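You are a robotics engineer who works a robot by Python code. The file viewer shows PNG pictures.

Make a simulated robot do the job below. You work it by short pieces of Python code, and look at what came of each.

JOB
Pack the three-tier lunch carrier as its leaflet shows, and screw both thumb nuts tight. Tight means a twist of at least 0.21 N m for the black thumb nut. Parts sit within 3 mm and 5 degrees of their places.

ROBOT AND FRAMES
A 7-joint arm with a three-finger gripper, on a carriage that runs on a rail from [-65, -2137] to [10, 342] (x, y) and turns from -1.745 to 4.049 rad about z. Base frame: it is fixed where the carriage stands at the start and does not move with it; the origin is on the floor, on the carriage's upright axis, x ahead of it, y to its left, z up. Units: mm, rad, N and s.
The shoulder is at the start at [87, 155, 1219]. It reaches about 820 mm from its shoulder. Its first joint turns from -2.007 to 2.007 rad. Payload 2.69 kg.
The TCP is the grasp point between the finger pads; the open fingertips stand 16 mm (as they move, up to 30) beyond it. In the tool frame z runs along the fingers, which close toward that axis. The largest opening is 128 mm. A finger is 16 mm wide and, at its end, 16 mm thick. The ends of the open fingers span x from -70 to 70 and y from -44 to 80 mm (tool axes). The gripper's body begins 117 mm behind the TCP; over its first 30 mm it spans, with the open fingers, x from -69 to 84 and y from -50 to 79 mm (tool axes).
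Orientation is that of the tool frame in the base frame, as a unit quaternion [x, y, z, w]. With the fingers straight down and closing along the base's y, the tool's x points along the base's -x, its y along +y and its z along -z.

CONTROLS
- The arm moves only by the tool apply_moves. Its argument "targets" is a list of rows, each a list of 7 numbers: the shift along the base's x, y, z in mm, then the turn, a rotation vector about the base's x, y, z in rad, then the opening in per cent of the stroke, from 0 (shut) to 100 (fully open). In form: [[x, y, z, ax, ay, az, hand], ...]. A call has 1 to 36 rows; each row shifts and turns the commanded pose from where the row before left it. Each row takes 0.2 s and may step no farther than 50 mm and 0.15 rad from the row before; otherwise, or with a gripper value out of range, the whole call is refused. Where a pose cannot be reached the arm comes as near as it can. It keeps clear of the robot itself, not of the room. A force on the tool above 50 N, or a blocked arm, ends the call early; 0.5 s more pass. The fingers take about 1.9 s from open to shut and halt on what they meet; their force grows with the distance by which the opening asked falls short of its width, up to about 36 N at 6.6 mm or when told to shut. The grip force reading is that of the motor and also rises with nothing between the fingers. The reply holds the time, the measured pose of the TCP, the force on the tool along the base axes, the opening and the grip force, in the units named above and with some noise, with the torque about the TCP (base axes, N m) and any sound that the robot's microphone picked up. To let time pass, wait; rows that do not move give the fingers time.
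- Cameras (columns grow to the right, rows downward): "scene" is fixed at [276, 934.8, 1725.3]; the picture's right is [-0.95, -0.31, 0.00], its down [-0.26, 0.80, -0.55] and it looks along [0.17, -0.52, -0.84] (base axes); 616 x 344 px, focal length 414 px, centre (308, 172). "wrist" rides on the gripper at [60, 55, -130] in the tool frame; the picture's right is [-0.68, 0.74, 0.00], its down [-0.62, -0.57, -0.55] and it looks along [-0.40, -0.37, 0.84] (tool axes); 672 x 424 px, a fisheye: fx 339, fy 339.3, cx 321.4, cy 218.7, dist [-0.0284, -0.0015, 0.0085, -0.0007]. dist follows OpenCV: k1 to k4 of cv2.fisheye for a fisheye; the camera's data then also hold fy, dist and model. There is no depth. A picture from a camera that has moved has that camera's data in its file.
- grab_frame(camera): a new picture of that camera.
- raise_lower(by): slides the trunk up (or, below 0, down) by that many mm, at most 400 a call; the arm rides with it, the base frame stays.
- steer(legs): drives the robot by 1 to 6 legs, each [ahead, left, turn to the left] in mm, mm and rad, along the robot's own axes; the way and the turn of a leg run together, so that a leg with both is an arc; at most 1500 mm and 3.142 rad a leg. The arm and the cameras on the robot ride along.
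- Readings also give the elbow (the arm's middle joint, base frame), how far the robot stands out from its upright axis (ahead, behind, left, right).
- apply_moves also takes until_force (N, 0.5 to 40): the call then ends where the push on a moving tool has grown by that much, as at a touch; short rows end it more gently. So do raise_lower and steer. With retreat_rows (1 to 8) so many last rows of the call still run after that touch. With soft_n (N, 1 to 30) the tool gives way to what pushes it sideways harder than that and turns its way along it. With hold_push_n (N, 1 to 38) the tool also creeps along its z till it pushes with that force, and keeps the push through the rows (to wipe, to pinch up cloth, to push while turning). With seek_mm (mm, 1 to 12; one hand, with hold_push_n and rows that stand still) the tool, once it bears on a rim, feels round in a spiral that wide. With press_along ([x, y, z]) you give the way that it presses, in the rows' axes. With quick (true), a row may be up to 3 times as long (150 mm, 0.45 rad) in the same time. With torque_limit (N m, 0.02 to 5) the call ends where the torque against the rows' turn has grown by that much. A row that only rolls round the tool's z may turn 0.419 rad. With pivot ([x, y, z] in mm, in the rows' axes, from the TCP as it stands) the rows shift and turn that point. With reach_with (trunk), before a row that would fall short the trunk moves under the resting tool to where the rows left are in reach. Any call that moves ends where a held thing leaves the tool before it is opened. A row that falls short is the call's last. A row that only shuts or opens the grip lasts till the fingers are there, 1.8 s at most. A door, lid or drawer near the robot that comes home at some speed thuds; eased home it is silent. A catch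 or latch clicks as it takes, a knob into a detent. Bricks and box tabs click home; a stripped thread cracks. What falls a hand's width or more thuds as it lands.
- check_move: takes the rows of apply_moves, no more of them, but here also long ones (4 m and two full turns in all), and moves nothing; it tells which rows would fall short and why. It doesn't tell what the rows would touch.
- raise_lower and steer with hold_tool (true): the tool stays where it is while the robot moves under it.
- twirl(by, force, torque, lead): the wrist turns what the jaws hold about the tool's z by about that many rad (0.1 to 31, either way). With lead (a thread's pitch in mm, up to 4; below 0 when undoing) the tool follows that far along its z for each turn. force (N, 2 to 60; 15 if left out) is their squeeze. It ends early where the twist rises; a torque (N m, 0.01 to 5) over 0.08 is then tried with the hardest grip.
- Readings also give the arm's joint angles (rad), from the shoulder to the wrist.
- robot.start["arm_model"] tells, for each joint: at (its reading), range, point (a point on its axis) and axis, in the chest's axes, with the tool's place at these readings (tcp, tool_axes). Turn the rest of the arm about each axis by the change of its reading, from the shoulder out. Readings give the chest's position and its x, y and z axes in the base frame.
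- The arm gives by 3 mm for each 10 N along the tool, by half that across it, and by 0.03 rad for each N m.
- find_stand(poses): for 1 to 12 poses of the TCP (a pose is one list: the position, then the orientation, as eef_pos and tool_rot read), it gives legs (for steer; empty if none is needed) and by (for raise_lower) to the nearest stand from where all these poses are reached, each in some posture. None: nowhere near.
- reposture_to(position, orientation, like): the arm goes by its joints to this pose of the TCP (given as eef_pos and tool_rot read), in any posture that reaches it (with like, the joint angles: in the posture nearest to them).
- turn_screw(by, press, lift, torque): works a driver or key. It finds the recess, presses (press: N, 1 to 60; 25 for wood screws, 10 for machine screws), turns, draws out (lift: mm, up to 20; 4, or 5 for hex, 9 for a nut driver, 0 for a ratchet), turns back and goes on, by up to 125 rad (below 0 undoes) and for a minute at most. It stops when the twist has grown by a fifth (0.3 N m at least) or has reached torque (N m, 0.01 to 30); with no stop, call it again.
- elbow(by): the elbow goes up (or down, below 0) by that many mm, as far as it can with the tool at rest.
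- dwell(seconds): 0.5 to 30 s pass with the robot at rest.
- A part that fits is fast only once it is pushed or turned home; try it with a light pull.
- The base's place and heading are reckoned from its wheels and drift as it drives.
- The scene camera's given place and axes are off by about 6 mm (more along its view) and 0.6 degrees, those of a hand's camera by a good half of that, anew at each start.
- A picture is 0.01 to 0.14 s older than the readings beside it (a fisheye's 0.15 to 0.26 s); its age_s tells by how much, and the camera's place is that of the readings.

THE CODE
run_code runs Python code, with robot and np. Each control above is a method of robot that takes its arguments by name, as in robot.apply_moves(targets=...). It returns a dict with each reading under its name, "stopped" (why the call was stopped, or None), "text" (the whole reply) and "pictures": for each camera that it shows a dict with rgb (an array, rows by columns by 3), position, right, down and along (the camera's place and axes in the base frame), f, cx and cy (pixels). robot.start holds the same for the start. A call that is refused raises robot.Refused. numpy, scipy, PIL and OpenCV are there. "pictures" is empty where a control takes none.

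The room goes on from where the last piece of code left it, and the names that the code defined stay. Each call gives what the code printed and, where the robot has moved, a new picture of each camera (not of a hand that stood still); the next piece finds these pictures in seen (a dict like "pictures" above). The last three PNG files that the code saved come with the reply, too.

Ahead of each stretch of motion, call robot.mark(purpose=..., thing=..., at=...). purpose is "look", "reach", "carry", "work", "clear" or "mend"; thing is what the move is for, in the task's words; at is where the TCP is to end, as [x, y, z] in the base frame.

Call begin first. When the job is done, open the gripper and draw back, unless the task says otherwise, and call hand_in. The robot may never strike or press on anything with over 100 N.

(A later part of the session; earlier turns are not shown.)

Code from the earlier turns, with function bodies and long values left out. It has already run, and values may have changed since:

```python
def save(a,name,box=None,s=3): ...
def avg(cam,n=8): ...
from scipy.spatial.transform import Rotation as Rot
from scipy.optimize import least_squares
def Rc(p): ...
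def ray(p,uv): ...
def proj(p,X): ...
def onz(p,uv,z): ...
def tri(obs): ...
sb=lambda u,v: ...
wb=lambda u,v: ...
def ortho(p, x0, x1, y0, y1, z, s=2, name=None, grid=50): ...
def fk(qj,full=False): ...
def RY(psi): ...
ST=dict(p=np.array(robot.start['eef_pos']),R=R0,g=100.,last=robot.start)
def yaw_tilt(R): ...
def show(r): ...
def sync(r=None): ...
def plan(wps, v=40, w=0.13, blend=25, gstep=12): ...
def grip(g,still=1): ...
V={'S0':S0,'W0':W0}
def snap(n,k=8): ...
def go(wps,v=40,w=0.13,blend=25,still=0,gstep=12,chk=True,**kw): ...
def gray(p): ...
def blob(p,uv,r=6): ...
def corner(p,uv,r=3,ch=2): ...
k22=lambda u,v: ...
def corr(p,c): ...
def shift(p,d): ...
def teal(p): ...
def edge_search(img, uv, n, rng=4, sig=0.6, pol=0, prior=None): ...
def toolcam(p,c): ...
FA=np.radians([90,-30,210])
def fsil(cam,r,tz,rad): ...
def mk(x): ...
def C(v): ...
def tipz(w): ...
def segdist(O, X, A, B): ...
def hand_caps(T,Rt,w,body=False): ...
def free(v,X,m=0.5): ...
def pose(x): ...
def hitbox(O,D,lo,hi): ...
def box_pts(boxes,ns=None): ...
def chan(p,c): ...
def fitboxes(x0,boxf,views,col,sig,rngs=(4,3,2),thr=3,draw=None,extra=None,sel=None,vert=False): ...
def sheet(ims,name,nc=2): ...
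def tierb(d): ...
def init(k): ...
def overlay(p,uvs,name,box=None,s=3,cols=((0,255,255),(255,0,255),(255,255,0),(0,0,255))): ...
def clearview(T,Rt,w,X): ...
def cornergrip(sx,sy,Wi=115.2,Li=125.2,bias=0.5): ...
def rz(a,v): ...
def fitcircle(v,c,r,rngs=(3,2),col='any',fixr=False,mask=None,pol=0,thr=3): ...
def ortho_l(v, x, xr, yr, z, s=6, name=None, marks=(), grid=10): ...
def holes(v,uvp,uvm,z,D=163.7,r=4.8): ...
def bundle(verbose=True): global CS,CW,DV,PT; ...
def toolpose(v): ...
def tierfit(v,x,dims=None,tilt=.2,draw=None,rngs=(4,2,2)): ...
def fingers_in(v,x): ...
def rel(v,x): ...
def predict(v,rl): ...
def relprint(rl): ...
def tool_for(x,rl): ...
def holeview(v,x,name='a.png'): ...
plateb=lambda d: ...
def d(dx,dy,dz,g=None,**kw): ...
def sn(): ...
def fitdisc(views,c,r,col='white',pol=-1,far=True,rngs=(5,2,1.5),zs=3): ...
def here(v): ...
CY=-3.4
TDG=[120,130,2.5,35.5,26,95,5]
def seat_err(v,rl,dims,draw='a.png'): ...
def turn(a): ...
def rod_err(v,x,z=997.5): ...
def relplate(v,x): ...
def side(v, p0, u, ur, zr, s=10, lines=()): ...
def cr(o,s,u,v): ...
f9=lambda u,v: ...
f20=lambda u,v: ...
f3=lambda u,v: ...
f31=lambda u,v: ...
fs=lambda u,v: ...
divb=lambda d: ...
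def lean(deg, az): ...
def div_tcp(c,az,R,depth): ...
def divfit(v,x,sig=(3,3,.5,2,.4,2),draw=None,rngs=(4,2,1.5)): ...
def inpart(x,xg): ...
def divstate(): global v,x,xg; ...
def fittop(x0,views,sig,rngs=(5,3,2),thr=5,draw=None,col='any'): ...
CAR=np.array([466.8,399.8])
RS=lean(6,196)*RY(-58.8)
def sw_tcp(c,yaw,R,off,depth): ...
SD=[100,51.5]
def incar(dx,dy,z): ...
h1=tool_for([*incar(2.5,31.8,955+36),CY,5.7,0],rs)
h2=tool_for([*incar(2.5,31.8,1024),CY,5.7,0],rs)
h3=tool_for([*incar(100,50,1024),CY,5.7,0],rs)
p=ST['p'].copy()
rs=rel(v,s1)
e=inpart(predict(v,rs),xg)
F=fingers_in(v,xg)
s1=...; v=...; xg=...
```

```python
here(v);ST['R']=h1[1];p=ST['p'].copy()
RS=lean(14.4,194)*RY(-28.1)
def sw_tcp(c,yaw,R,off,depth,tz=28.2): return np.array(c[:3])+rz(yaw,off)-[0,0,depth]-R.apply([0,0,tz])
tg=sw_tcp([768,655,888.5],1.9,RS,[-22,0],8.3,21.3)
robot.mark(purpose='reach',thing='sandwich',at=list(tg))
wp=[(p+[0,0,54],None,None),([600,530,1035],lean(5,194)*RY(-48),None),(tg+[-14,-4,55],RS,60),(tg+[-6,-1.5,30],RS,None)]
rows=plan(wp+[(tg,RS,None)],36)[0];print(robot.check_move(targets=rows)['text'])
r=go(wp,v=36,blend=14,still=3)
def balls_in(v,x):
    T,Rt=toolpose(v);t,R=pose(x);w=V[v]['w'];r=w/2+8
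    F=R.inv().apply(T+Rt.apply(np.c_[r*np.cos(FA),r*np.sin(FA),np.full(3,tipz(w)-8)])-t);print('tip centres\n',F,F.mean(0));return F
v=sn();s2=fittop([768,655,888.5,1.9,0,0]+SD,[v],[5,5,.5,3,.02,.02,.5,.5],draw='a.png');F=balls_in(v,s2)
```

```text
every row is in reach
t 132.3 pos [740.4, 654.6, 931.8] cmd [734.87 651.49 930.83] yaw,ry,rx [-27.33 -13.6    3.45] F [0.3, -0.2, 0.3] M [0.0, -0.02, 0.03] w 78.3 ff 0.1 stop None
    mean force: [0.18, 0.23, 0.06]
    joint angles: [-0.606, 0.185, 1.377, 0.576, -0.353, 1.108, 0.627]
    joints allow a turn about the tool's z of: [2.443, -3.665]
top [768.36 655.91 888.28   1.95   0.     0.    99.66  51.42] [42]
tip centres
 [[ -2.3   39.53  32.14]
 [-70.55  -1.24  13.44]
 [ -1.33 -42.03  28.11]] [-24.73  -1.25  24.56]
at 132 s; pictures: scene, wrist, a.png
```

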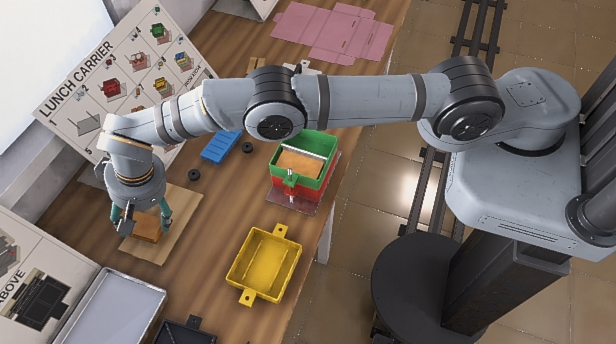

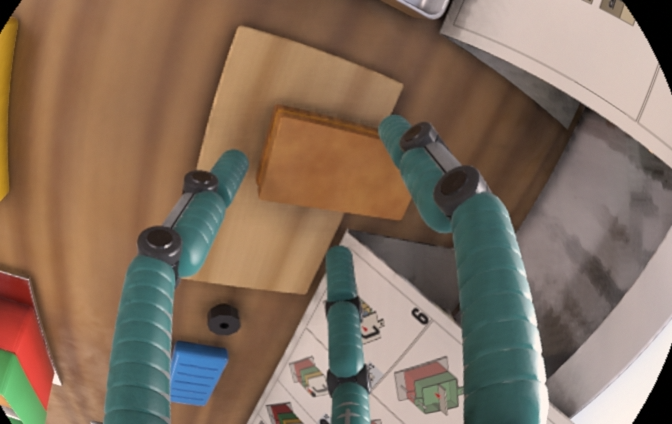

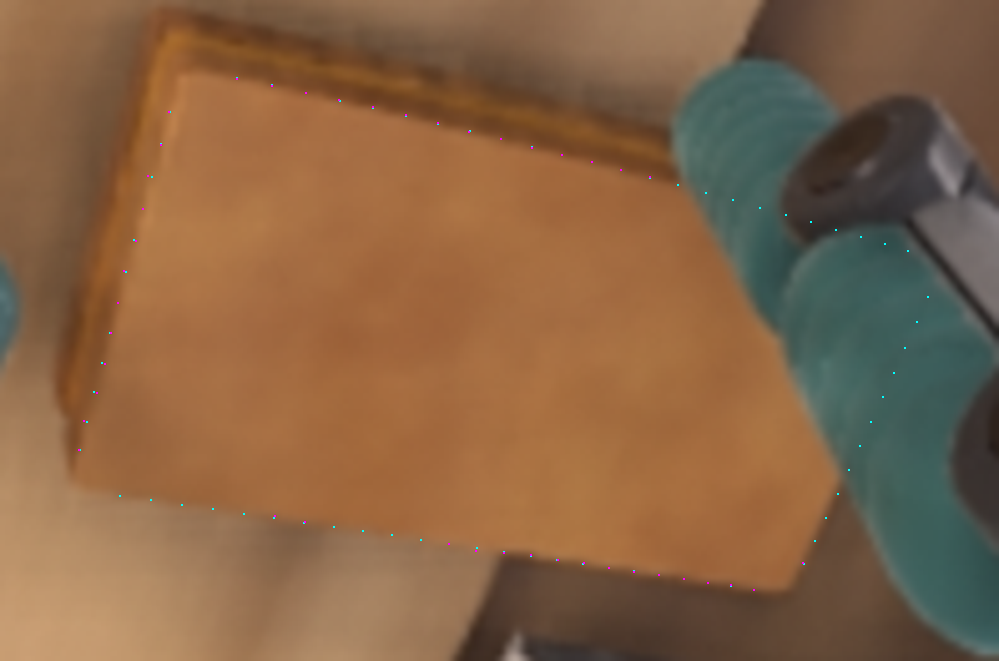

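```python
here(v);ST['R']=RS
r=go([(ST['p']+[3.7,1.3,-32],None,55)],v=11,still=2)
v=sn();s2=fittop([*s2[:6]]+SD,[v],[5,5,.5,3,.02,.02,.3,.3]);F=balls_in(v,s2)
if abs(F.mean(0)[0]+21)<2.5 and F[0,2]<1.5:
    r=grip(46,1)
    v=sn();s2=fittop([*s2[:6]]+SD,[v],[5,5,.5,3,.02,.02,.3,.3],rngs=(3,2));F=balls_in(v,s2);rs=rel(v,s2)
    robot.mark(purpose='carry',thing='sandwich',at=[678,571,901])
    p=ST['p'].copy();dl=np.r_[704-s2[0],572-s2[1],0]
    r=go([(p+dl*.04+[0,0,8],None,None),(p+dl*.96+[0,0,8],None,None),(p+dl+[0,0,.3],None,None)],v=16,blend=5,still=2)
    v=sn();s2=fittop([*predict(v,rs)]+SD,[v],[5,5,.5,3,.02,.02,.3,.3],draw='a.png');F=balls_in(v,s2)
```

```text
t 133.9 pos [740.7, 654.9, 899.6] cmd [742.8  653.98 899.88] yaw,ry,rx [-27.34 -13.57   3.33] F [0.1, -0.4, -0.5] M [-0.04, 0.02, 0.0] w 70.5 ff 0.2 stop None
    mean force: [-0.07, -0.02, 0.08]
    joint angles: [-0.562, 0.131, 1.487, 0.475, -0.354, 1.101, 0.644]
    joints allow a turn about the tool's z of: [2.443, -3.665]
top [768.43 656.39 888.15   1.61   0.     0.   100.    51.38] [38]
tip centres
 [[ -2.84  36.3   -2.2 ]
 [-65.29  -1.31 -19.41]
 [ -1.7  -38.51  -5.86]] [-23.28  -1.17  -9.16]
t 135.0 pos [741.0, 654.7, 899.9] cmd [742.8  653.98 899.88] yaw,ry,rx [-27.33 -13.6    3.45] F [0.5, 0.2, 0.8] M [0.01, -0.01, -0.03] w 62.3 ff 13.5 stop None
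    mean force: [0.17, 0.09, 0.1]
    joint angles: [-0.562, 0.131, 1.487, 0.473, -0.354, 1.101, 0.642]
    joints allow a turn about the tool's z of: [2.443, -3.665]
top [768.36 655.1  888.02   1.88  -0.     0.   100.    51.37] [31]
tip centres
 [[ -4.04  33.92  -3.14]
 [-60.74   0.17 -18.77]
 [ -3.34 -33.8   -6.53]] [-22.71   0.09  -9.48]
t 137.3 pos [674.8, 571.0, 899.2] cmd [678.44 570.88 900.18] yaw,ry,rx [-27.33 -13.6    3.45] F [0.4, -0.3, 0.8] M [0.01, 0.0, 0.02] w 62.3 ff 13.4 stop None
    mean force: [-0.14, -0.1, 0.38]
    joint angles: [-0.932, 0.731, 1.14, 1.297, -0.112, 0.532, 0.529]
    joints allow a turn about the tool's z of: [2.618, -4.014]
top [703.51 572.59 887.75   2.15  -0.02   0.05 100.    51.46] [37]
tip centres
 [[ -4.14  33.88  -3.11]
 [-60.96   0.33 -18.73]
 [ -3.68 -33.84  -6.49]] [-22.92   0.12  -9.44]
at 137 s; pictures: scene, wrist, a.png
```

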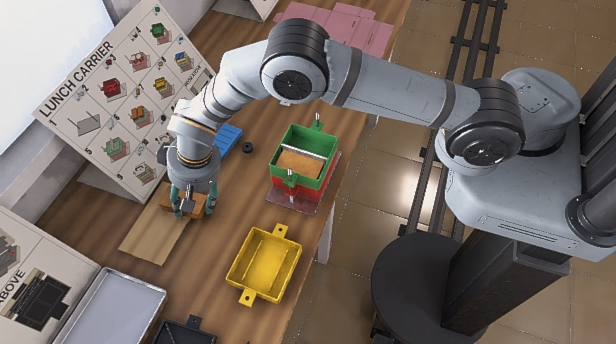

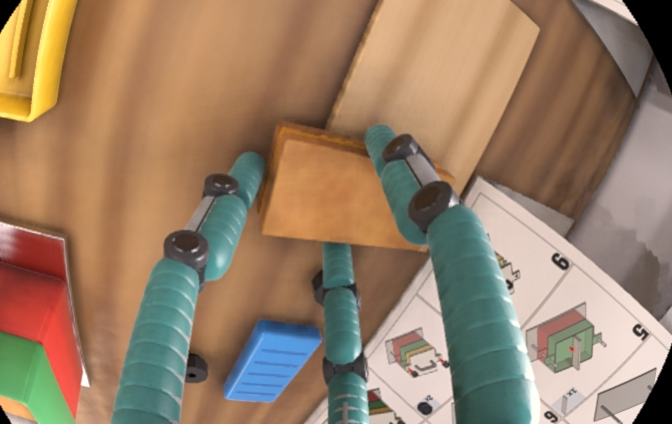

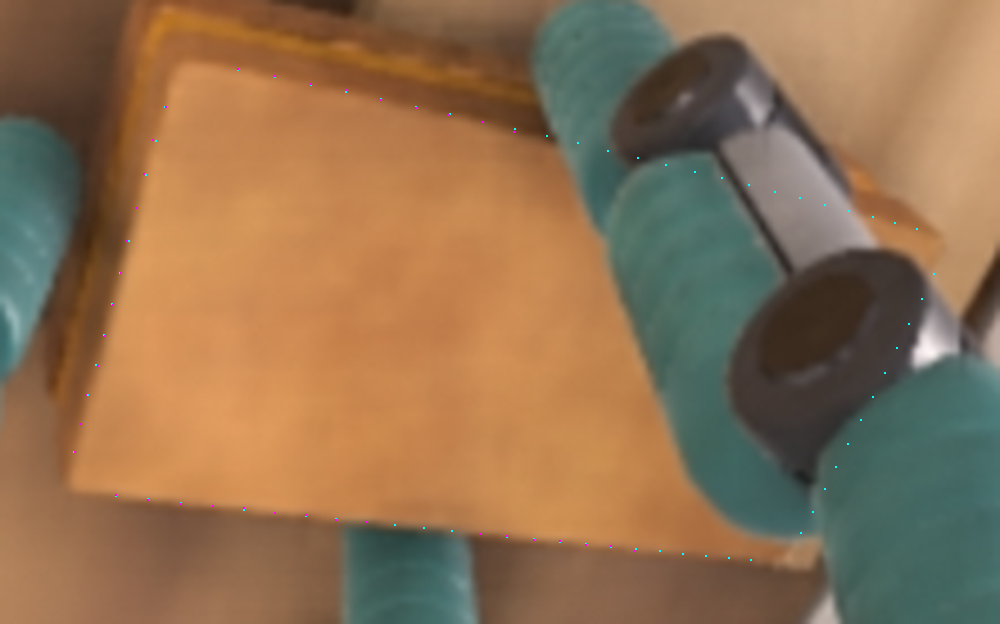

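```python
here(v);ST['R']=RS;p=ST['p'].copy()
R2=RY(2.1);tg=sw_tcp([703.5,572.6,888.2],2.1,R2,[0,-11.3],10)
robot.mark(purpose='reach',thing='sandwich',at=list(tg))
r=grip(58,0)
r=go([(p+[2,-1,32],lean(10,194)*RY(-26),64),(tg+[0,0,20],R2,67),(tg,None,66)],v=20,blend=8,still=2)
v=sn();s2=fittop([*s2[:6]]+SD,[v],[5,5,.5,3,.02,.02,.3,.3],draw='a.png');F=fingers_in(v,s2)
```

```text
t 138.1 pos [674.8, 571.0, 899.2] cmd [675.61 570.59 898.86] yaw,ry,rx [-27.33 -13.6    3.45] F [0.2, -0.3, -0.6] M [0.03, -0.01, 0.0] w 74.3 ff 0.1 stop None
    mean force: [0.29, 0.11, 0.27]
    joint angles: [-0.932, 0.731, 1.14, 1.297, -0.112, 0.532, 0.529]
    joints allow a turn about the tool's z of: [2.618, -4.014]
t 140.4 pos [702.1, 561.3, 906.8] cmd [703.91 561.31 906.4 ] yaw,ry,rx [ 2.18  0.22 -0.35] F [-0.1, 0.3, -0.2] M [-0.05, 0.0, -0.01] w 85.8 ff 0.0 stop None
    mean force: [0.41, -0.1, 0.02]
    joint angles: [-0.44, 0.126, 1.403, 0.592, -0.389, 1.36, -0.108]
    joints allow a turn about the tool's z of: [3.316, -2.967]
top [702.83 572.31 886.99   2.33  -0.02   0.05  99.52  51.6 ] [49]
finger tips in part frame
 [[ -0.81  39.74  -7.44]
 [-45.21 -36.42  -6.72]
 [ 42.95 -36.79  -7.17]]
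at 140 s; pictures: scene, wrist, a.png
```

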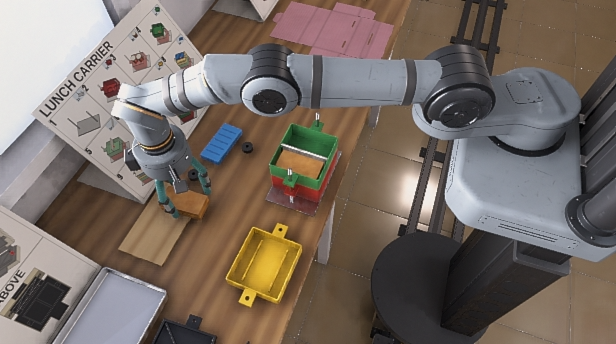

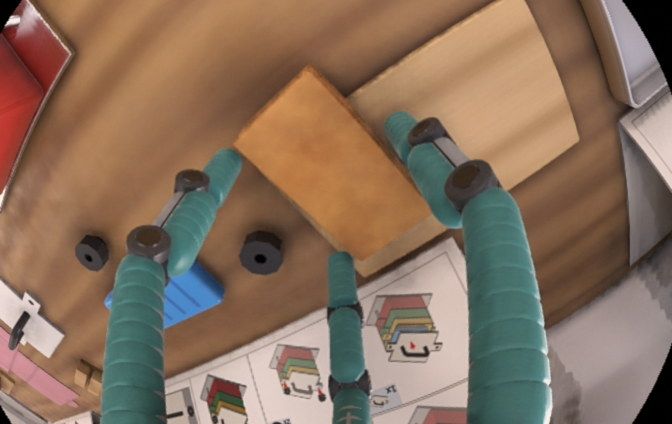

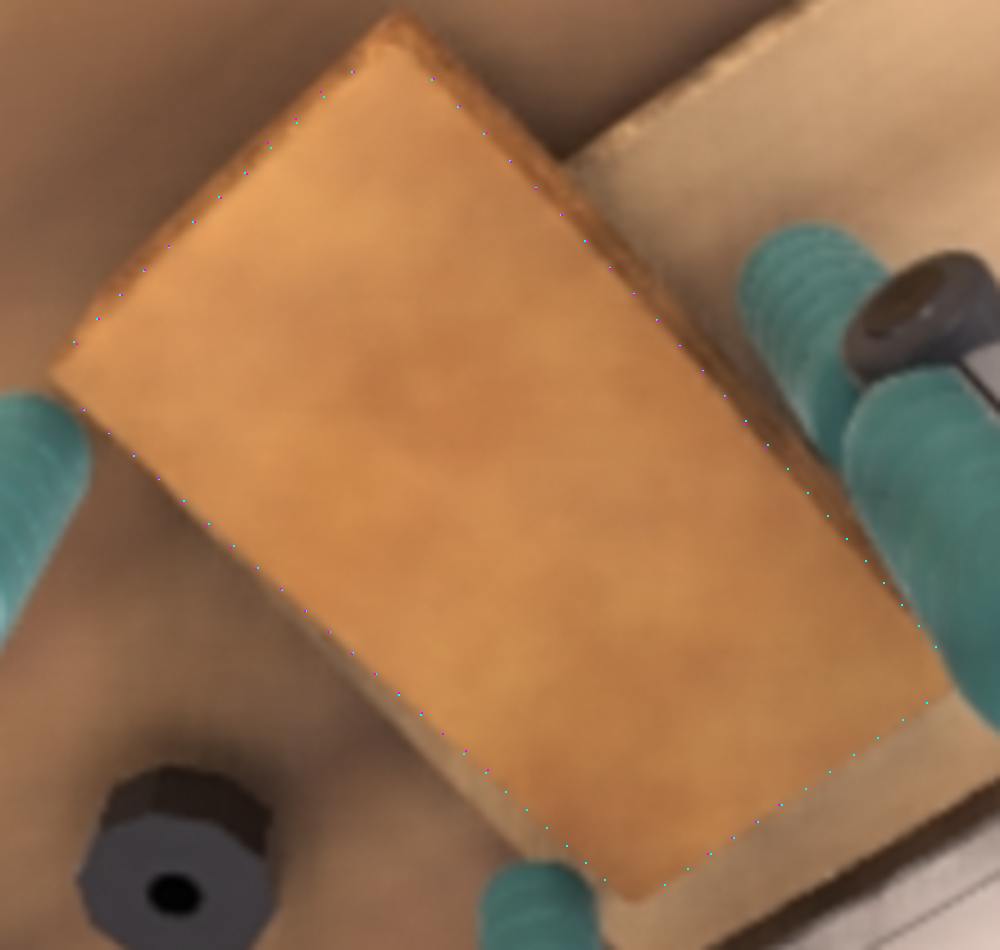

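```python
r=d(.5,0,-1.5,g=62)
r=grip(55.5,1)
v=sn();s2=fittop([*s2[:2],887.5,*s2[3:6]]+SD,[v],[5,5,.5,3,.02,.02,.3,.3],rngs=(3,2));F=fingers_in(v,s2);rs=rel(v,s2);here(v)
h1=tool_for([*incar(0,-32,955+34),CY,0,0],rs);h2=tool_for([*incar(0,-32,1018),CY,0,0],rs);h3=tool_for([*incar(110,-10,1018),CY,0,0],rs)
robot.mark(purpose='carry',thing='sandwich',at=list(h1[0]-[0,0,21]))
p=ST['p'].copy()
if 71<r['gripper_width']<77:
    r=go([(p+[-4,-1,42],None,None),(*h3,None),(*h2,None),(*h1,None)],v=26,blend=14,still=3)
    v=sn();s2=fittop([*predict(v,rs)]+SD,[v],[3,3,.5,3,.3,.3,.2,.2],rngs=(3,2),draw='a.png');rs=rel(v,s2);relprint(rs)
    xg=tierfit(v,[*CAR,954.7,CY,0,0],TDG,draw='b.png');e=inpart(s2,xg);F=fingers_in(v,xg);ortho_l(v,xg,(-70,70),(-70,100),-9,7,'c.png')
```

```text
t 141.1 pos [701.8, 561.7, 906.1] cmd [704.41 561.31 904.9 ] yaw,ry,rx [ 2.18  0.22 -0.35] F [-0.7, 0.8, 0.0] M [0.02, 0.02, 0.0] w 79.4 ff 0.1 stop None
    joint angles: [-0.438, 0.126, 1.407, 0.59, -0.389, 1.36, -0.108]
    joints allow a turn about the tool's z of: [3.316, -2.967]
t 141.9 pos [701.9, 561.6, 906.3] cmd [704.41 561.31 904.9 ] yaw,ry,rx [ 2.18  0.22 -0.35] F [0.5, -0.4, -1.3] M [0.0, -0.04, 0.01] w 74.3 ff 12.6 stop None
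    mean force: [-0.11, -0.38, -0.06]
    joint angles: [-0.44, 0.126, 1.405, 0.59, -0.387, 1.358, -0.108]
    joints allow a turn about the tool's z of: [3.316, -2.967]
top [702.72 571.37 887.24   2.4   -0.02   0.05  99.81  51.59] [40]
finger tips in part frame
 [[  0.08  33.56 -10.95]
 [-39.33 -33.99 -10.48]
 [ 38.87 -34.34 -10.92]]
t 146.4 pos [464.9, 359.2, 1007.0] cmd [ 464.26  356.39 1006.31] yaw,ry,rx [-3.32  0.12 -0.11] F [-0.6, -0.3, -0.8] M [-0.02, -0.01, 0.02] w 74.3 ff 12.7 stop None
    mean force: [0.06, -0.19, -1.03]
    joint angles: [-0.698, 0.977, 0.438, 2.26, -0.136, 0.513, -0.351]
    joints allow a turn about the tool's z of: [3.491, -2.967]
top [464.06 369.89 991.51  -3.14  -0.66   0.16 100.32  51.31] [46]
in hand [ 0.97 11.81 16.33] [ 0.18 -0.81  0.28]
fit [465.82 399.04 954.26  -4.17   1.43   0.43 120.   129.98   2.5   35.5   25.97  95.02   4.99] 
 sd [0.16 0.12 0.16 0.09 0.25 0.21 0.05 0.05 0.05 0.05 0.08 0.06 0.05] n [112] med 0.40599989601557174
in tier [ -0.57 -28.93  37.47   1.04  -2.09  -0.29]
finger tips in part frame
 [[  0.16   4.3   25.41]
 [-37.92 -64.    25.2 ]
 [ 40.25 -62.83  26.95]]
at 146 s; pictures: scene, wrist, a.png, b.png, c.png
```

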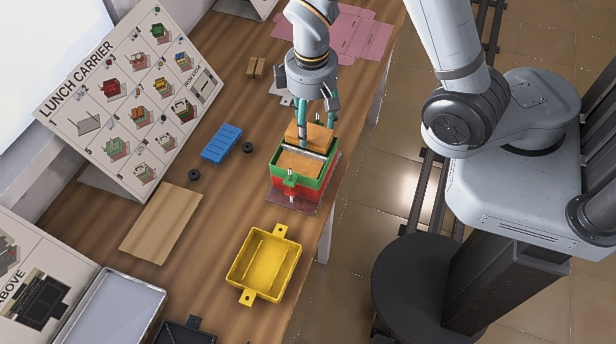

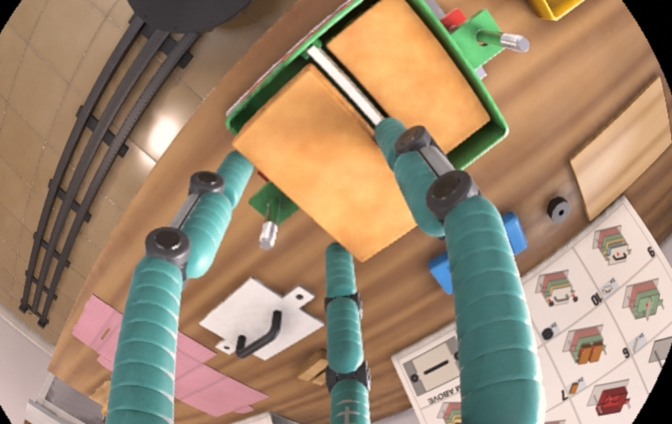

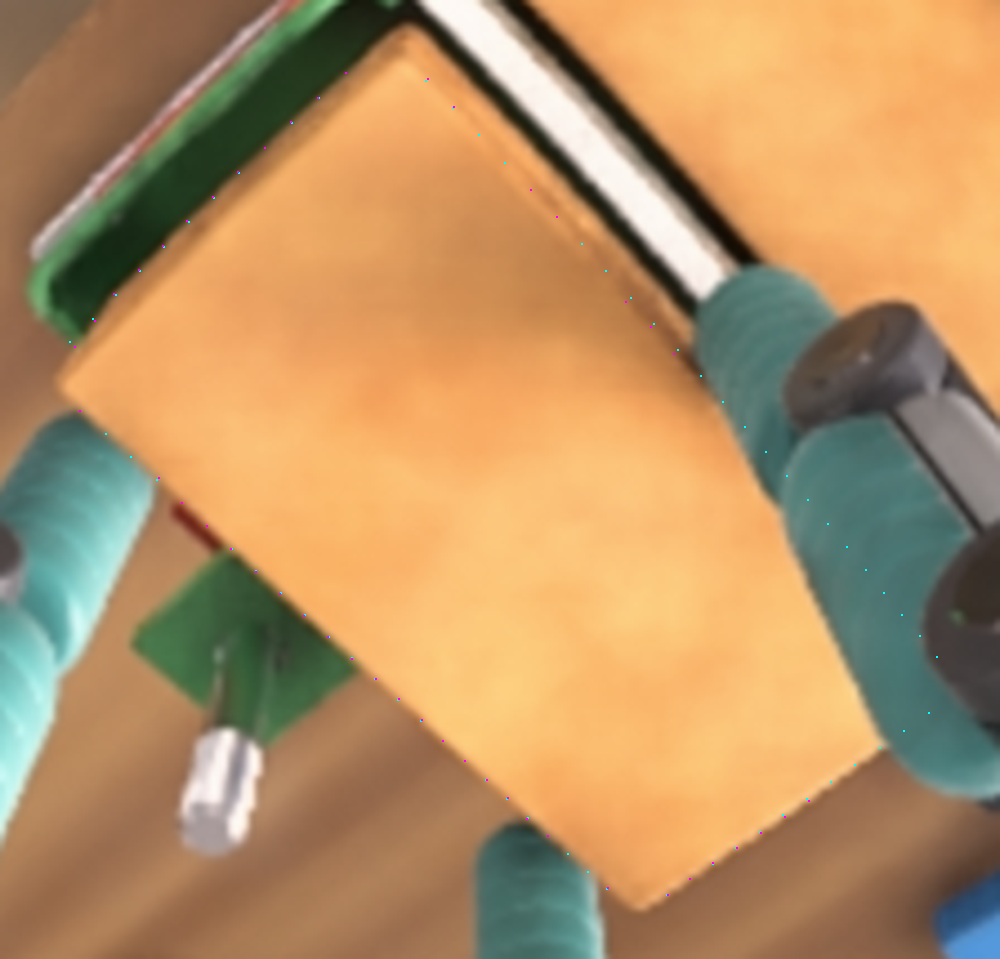

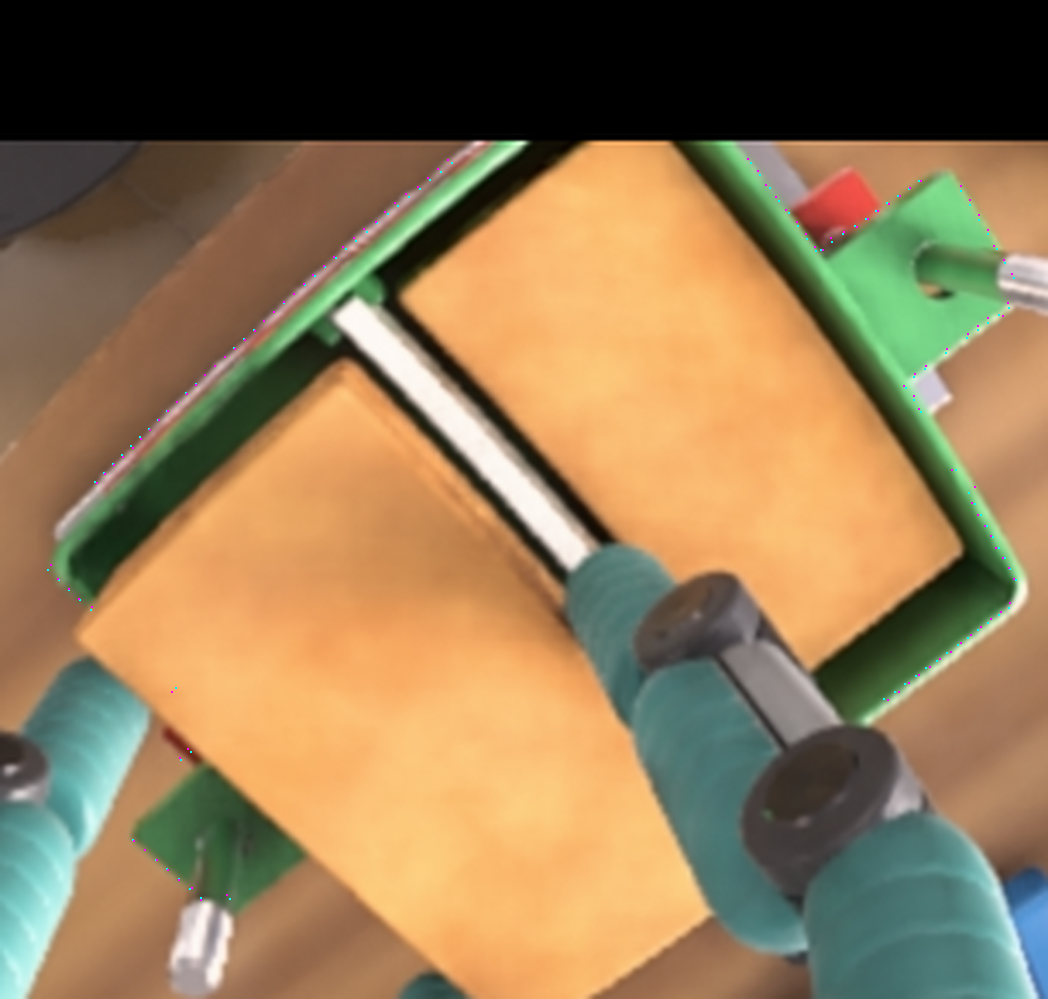

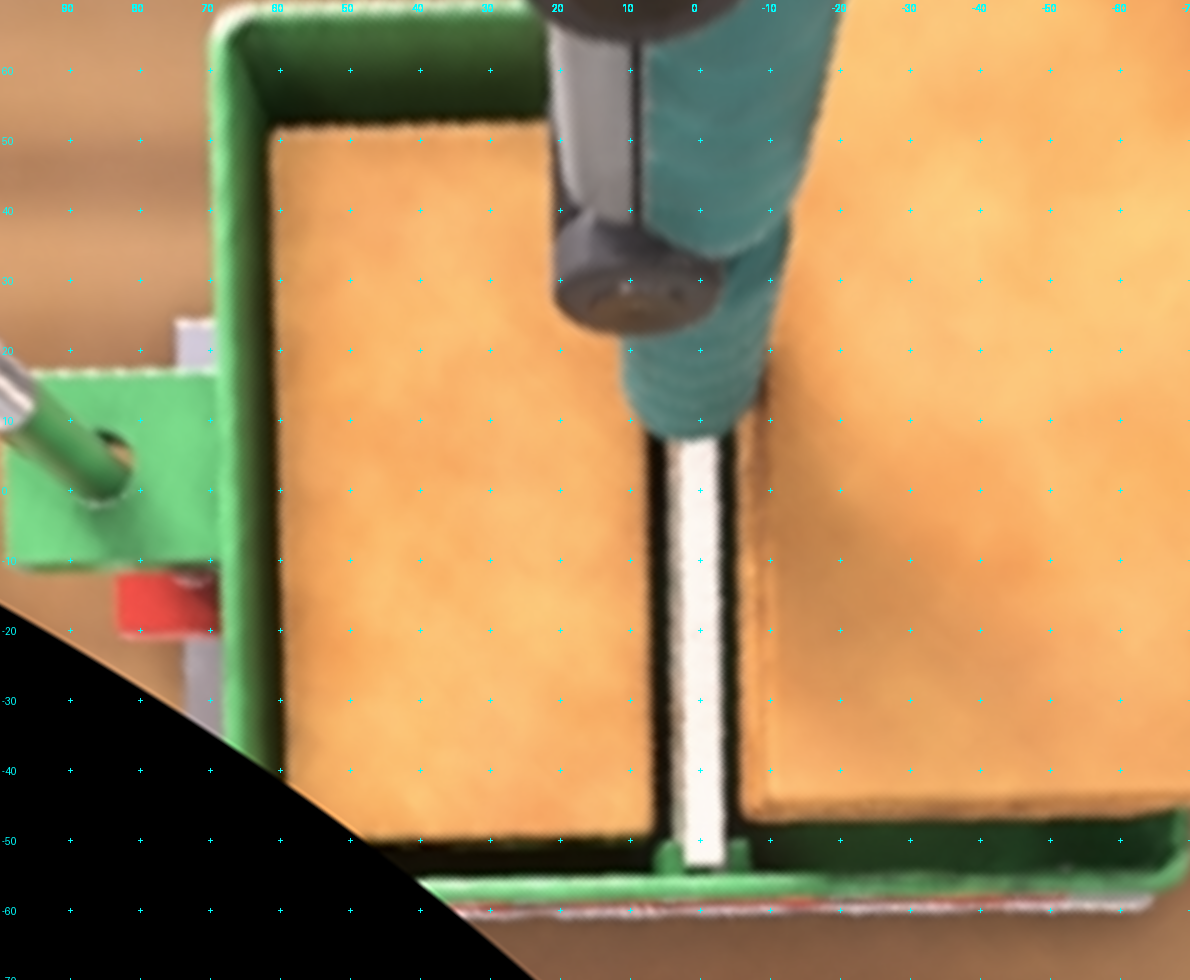

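```python
def fitsegs(v,x0,segs,rngs=(4,2,1.5),zs=1.5,draw=None,thr=4):
    cam=C(v);x=np.array(x0[:4],float);P=[];D=[]
    for a,b in segs:
        a,b=np.array(a,float),np.array(b,float);n=max(3,int(np.linalg.norm(b-a)/2));P.append(np.linspace(a,b,n));D.append(np.tile((b-a)/np.linalg.norm(b-a),(n,1)))
    P,D=np.vstack(P),np.vstack(D);W_=lambda x,P:x[:3]+Rot.from_euler('z',x[3],degrees=True).apply(P)
    for rng in rngs:
        X=W_(x,P);uv=proj(cam,X);dd=proj(cam,W_(x,P+D*.5))-uv;n=np.c_[dd[:,1],-dd[:,0]];n/=np.linalg.norm(n,axis=1)[:,None]
        o,s=edge_search(chan(cam,'any'),uv,n,rng,prior=rng);ok=(s>thr)&free(v,X,1.5);m=uv+o[:,None]*n
        s=least_squares(lambda x:np.r_[((proj(cam,W_(x,P))-m)*n).sum(1)[ok]/.4,(x[2]-x0[2])/zs],x,loss='soft_l1');x=s.x
    print('segs',x,ok.sum(),np.median(np.abs(s.fun))*.4)
    if draw:
        uv=proj(cam,W_(x,P));lo=uv.min(0)-15;hi=uv.max(0)+15;box=(int(lo[0]),int(lo[1]),int(hi[0]),int(hi[1]));overlay(cam,[uv[ok],m[ok]],draw,box,min(1300/(box[2]-box[0]),1000/(box[3]-box[1])))
    return np.r_[x,0,0]
SG=[((60,20,2),(60,57,2)),((18,65,2),(52,65,2)),((-57,-55,2),(-57,-10,2)),((-57,10,2),(-57,35,2)),((13,70,0),(13,92,0)),((-10,-95,0),(-3,-95,0)),((-52,-2.5,-1),(0,-2.5,-1))]
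xg=fitsegs(v,[*CAR,955,CY],SG,draw='a.png');e=inpart(s2,xg);F=fingers_in(v,xg)
s1=fittop([*(xg[:3]+rz(xg[3],[-1,32,-8.5])),xg[3],0,0]+SD,[v],[5,5,3,3,.02,.02,.1,.1],rngs=(4,3,2));inpart(s1,xg)
ortho_l(v,xg,(-70,70),(-70,100),-8,7,'c.png');
```

```text
segs [467.43 398.95 951.58  -4.08] 101 0.3478971503121351
in tier [ -1.3  -29.23  39.93   0.94  -0.66   0.16]
finger tips in part frame
 [[ -0.8    4.09  28.1 ]
 [-39.   -64.15  28.34]
 [ 39.19 -63.11  28.14]]
top [468.23 432.76 948.3   -2.84   0.     0.    99.95  51.62] [51]
in tier [-1.61 33.78 -3.28  1.24  0.    0.  ]
at 146 s; pictures: a.png, c.png
```

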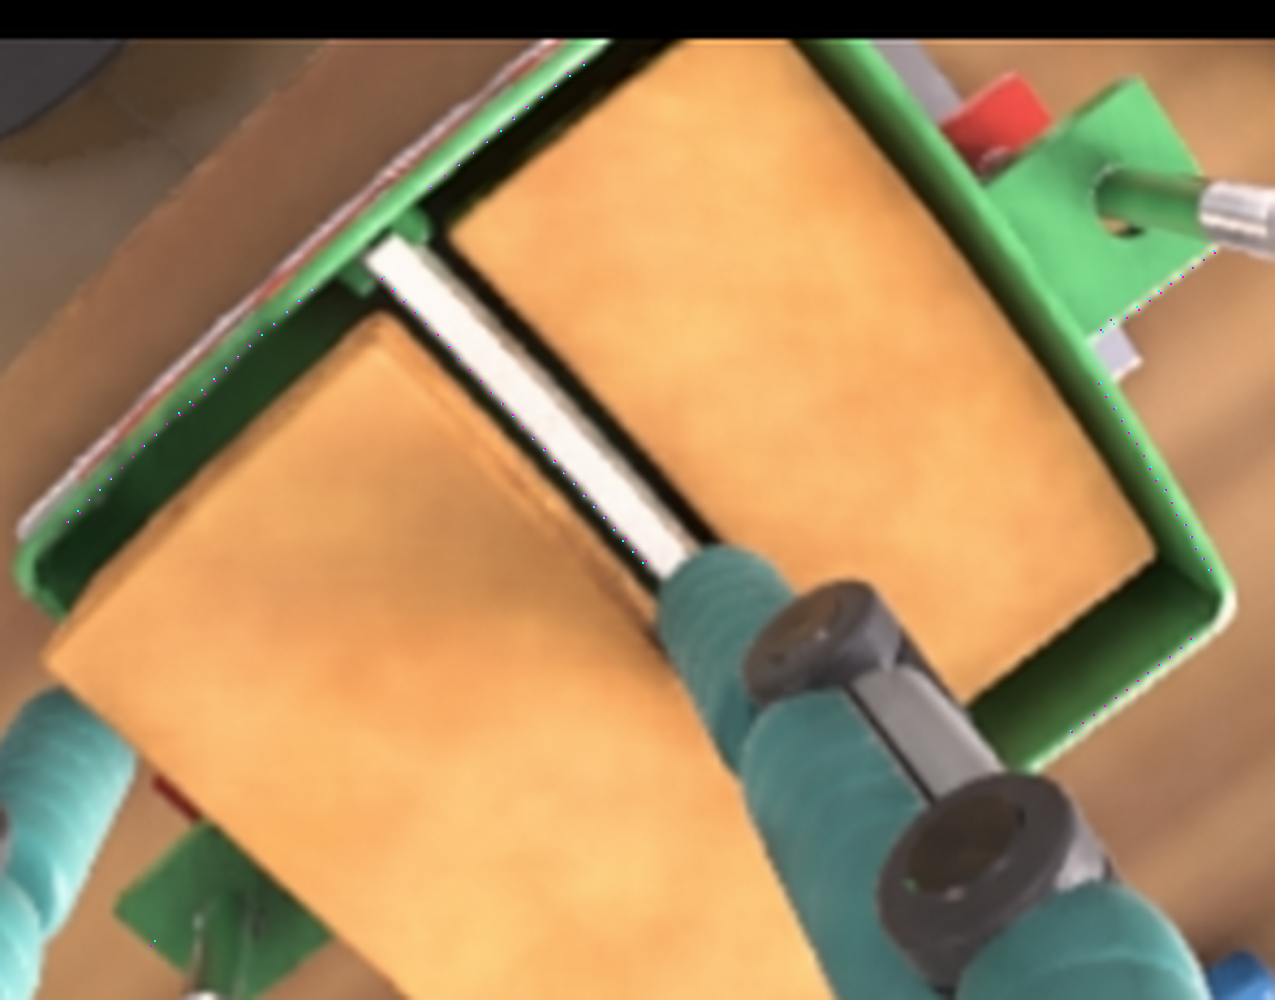

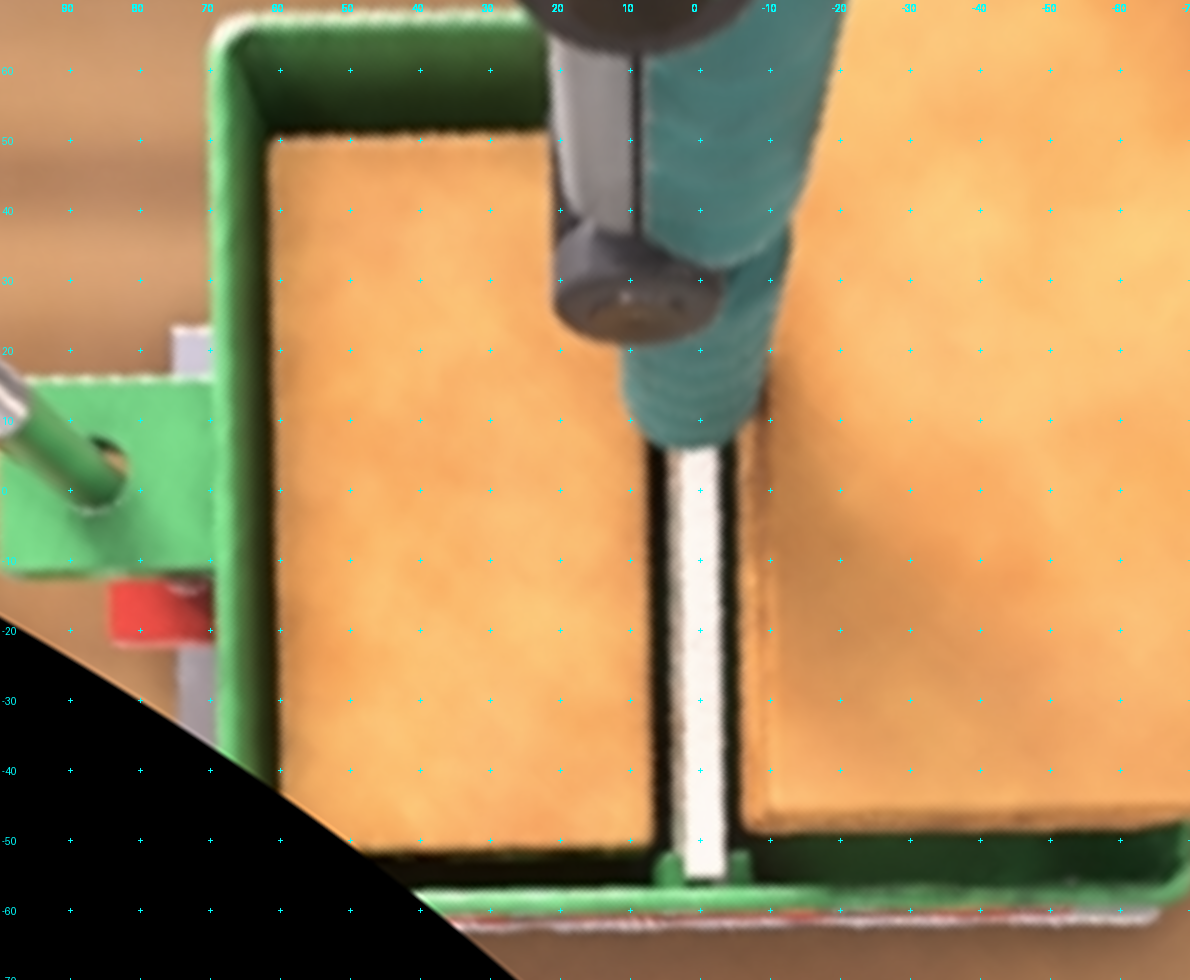

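```python
SG=[((60,20,2),(60,57,2)),((-57,-55,2),(-57,-10,2)),((-57,10,2),(-57,35,2)),((13,70,0),(13,92,0)),((-13,82,0),(-13,93,0)),((-11,95,0),(2,95,0)),((-11,-95,0),(-3,-95,0)),((-13,-93,0),(-13,-80,0)),((-52,-2.5,-1),(0,-2.5,-1))]
_f=free
def free(v,X,m=0.5): return _f(v,X,min(m,-1.0))
xg=fitsegs(v,[465,401.3,956,CY],SG,draw='a.png',rngs=(3,2,1.5));e=inpart(s2,xg);F=fingers_in(v,xg)
s1=fittop([*(xg[:3]+rz(xg[3],[-1,32,-8.5])),xg[3],0,0]+SD,[v],[5,5,3,3,.02,.02,.1,.1],rngs=(4,3,2));inpart(s1,xg)
sheet([ortho_l(v,xg,(-70,70),(-100,100),z,6,marks=[(0,82,4.6),(0,-82,4.6)]) for z in (1,-8)],'c.png',1)
```

```text
segs [464.98 399.5  955.33  -4.1 ] 89 0.3471305371038472
in tier [  1.2  -29.6   36.18   0.96  -0.66   0.16]
finger tips in part frame
 [[  1.68   3.72  24.35]
 [-36.5  -64.53  24.59]
 [ 41.7  -63.47  24.4 ]]
top [468.22 432.75 948.32  -2.85   0.     0.    99.94  51.62] [53]
in tier [ 0.85 33.4  -7.    1.25  0.    0.  ]
at 146 s; pictures: a.png, c.png
```

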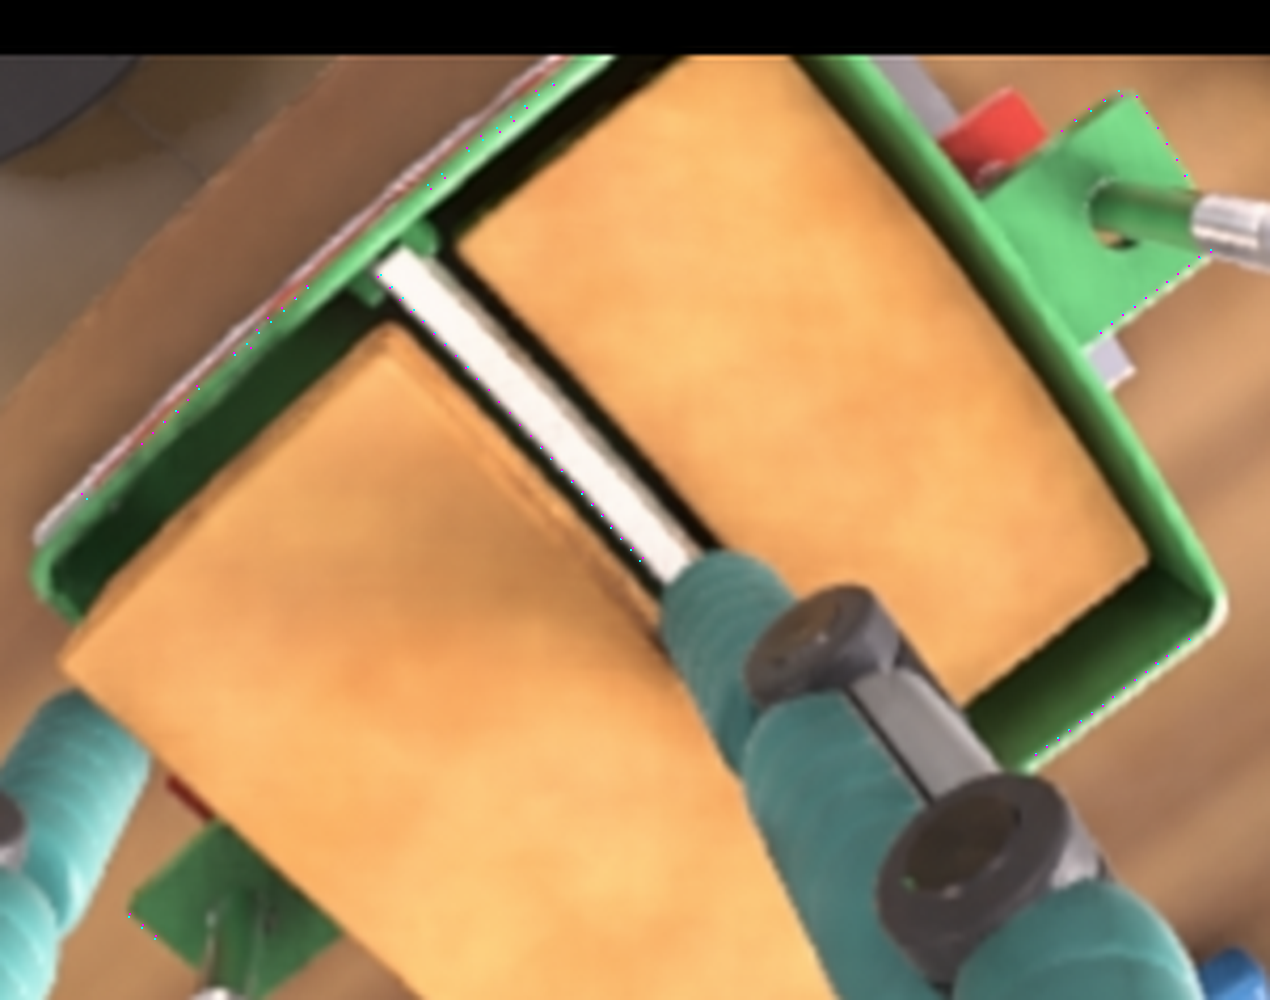

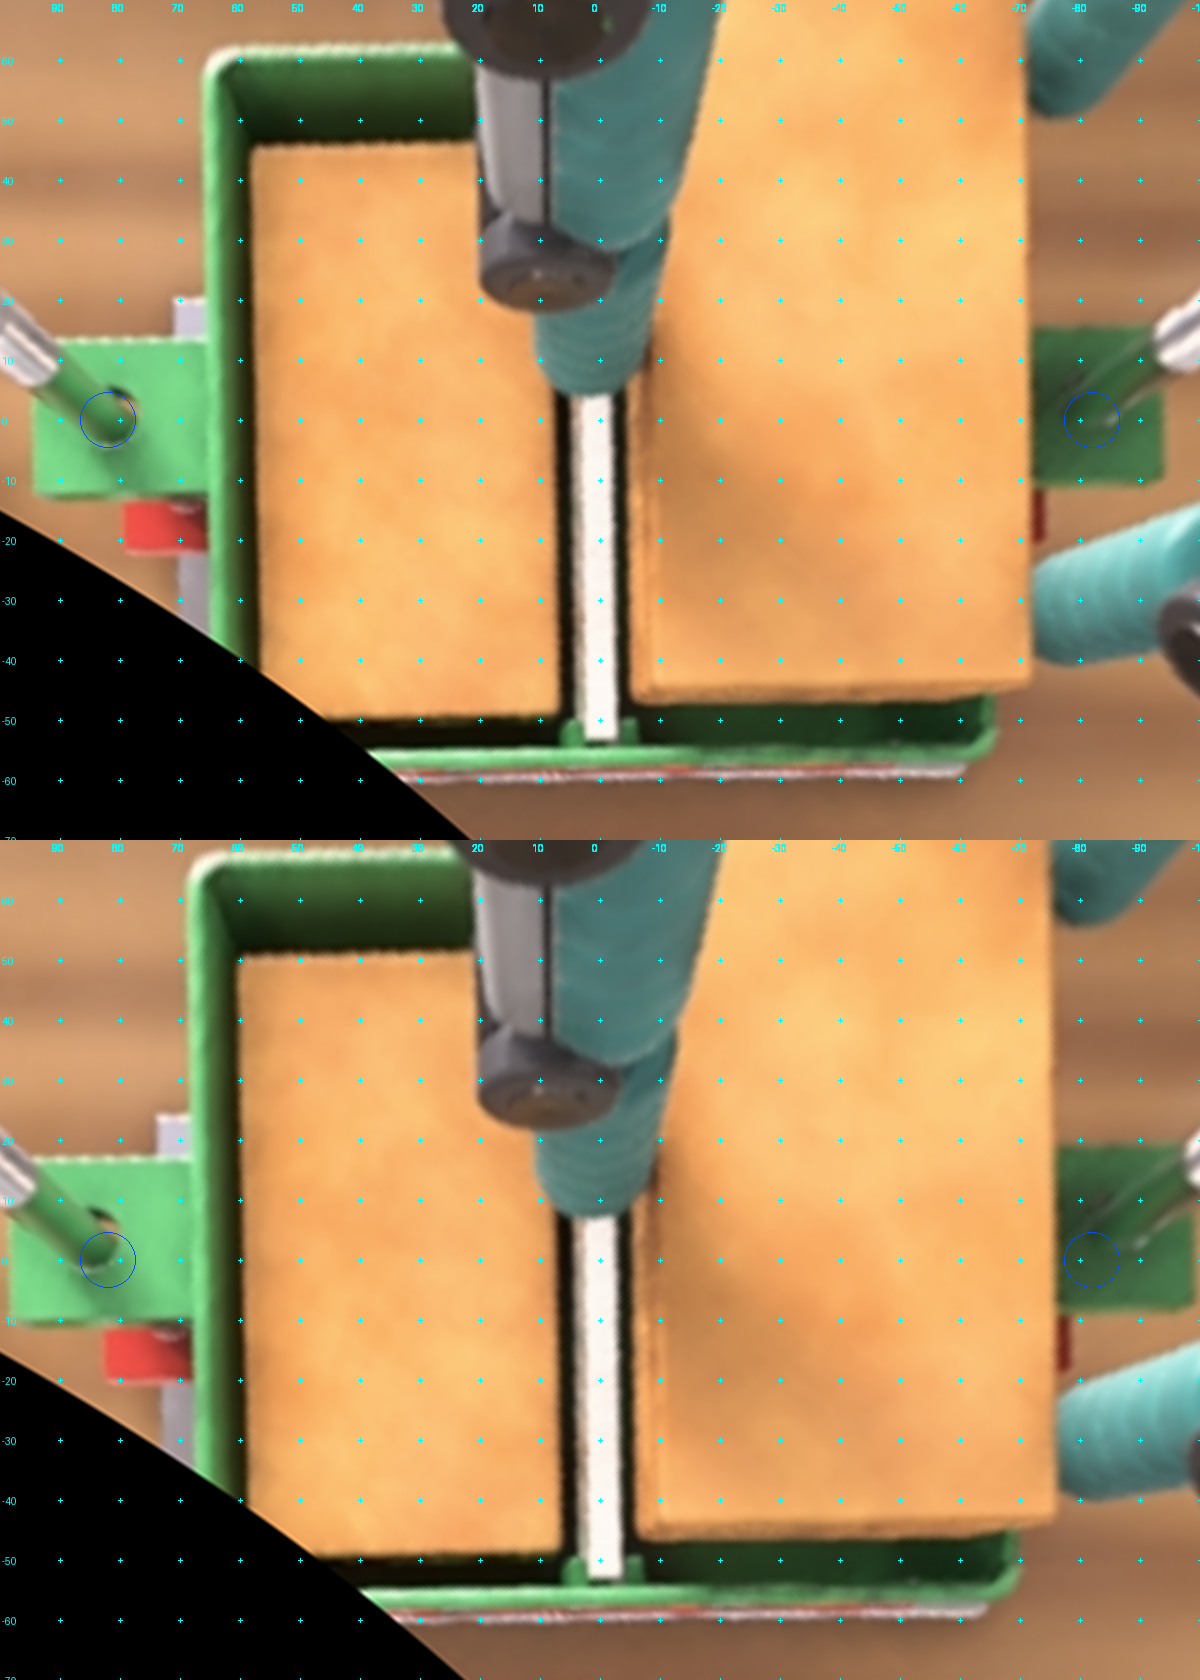

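```python
free=_f
p=ST['p']+[1.3,-2.1,-5]
r=go([(p,None,None),(p+[0,0,-16.5],None,None)],v=4,blend=2,until_force=2.5,still=2)
v=sn();xg=fitsegs(v,[467,399.7,955,-3.5],SG,rngs=(3,2,1.5));e=inpart(predict(v,rs),xg);F=fingers_in(v,xg)
ortho_l(v,xg,(-70,70),(-100,100),1,6,'a.png',marks=[(0,82,4.6),(0,-82,4.6)]);
```

```text
t 148.6 pos [465.4, 356.7, 985.7] cmd [465.56 354.29 984.81] yaw,ry,rx [-3.32  0.12 -0.11] F [0.3, 0.2, -0.6] M [0.0, -0.01, -0.02] w 74.3 ff 12.6 stop None
    mean force: [0.3, 0.14, -0.93]
    joint angles: [-0.703, 0.988, 0.518, 2.262, -0.113, 0.419, -0.33]
    joints allow a turn about the tool's z of: [3.491, -2.967]
segs [466.32 399.95 955.66  -4.03] 90 0.35736922781149455
in tier [  3.   -31.46  12.41   0.94  -0.62   0.17]
finger tips in part frame
 [[  3.48   1.86   0.58]
 [-34.72 -66.38   0.84]
 [ 43.48 -65.34   0.59]]
at 149 s; pictures: scene, wrist, a.png
```

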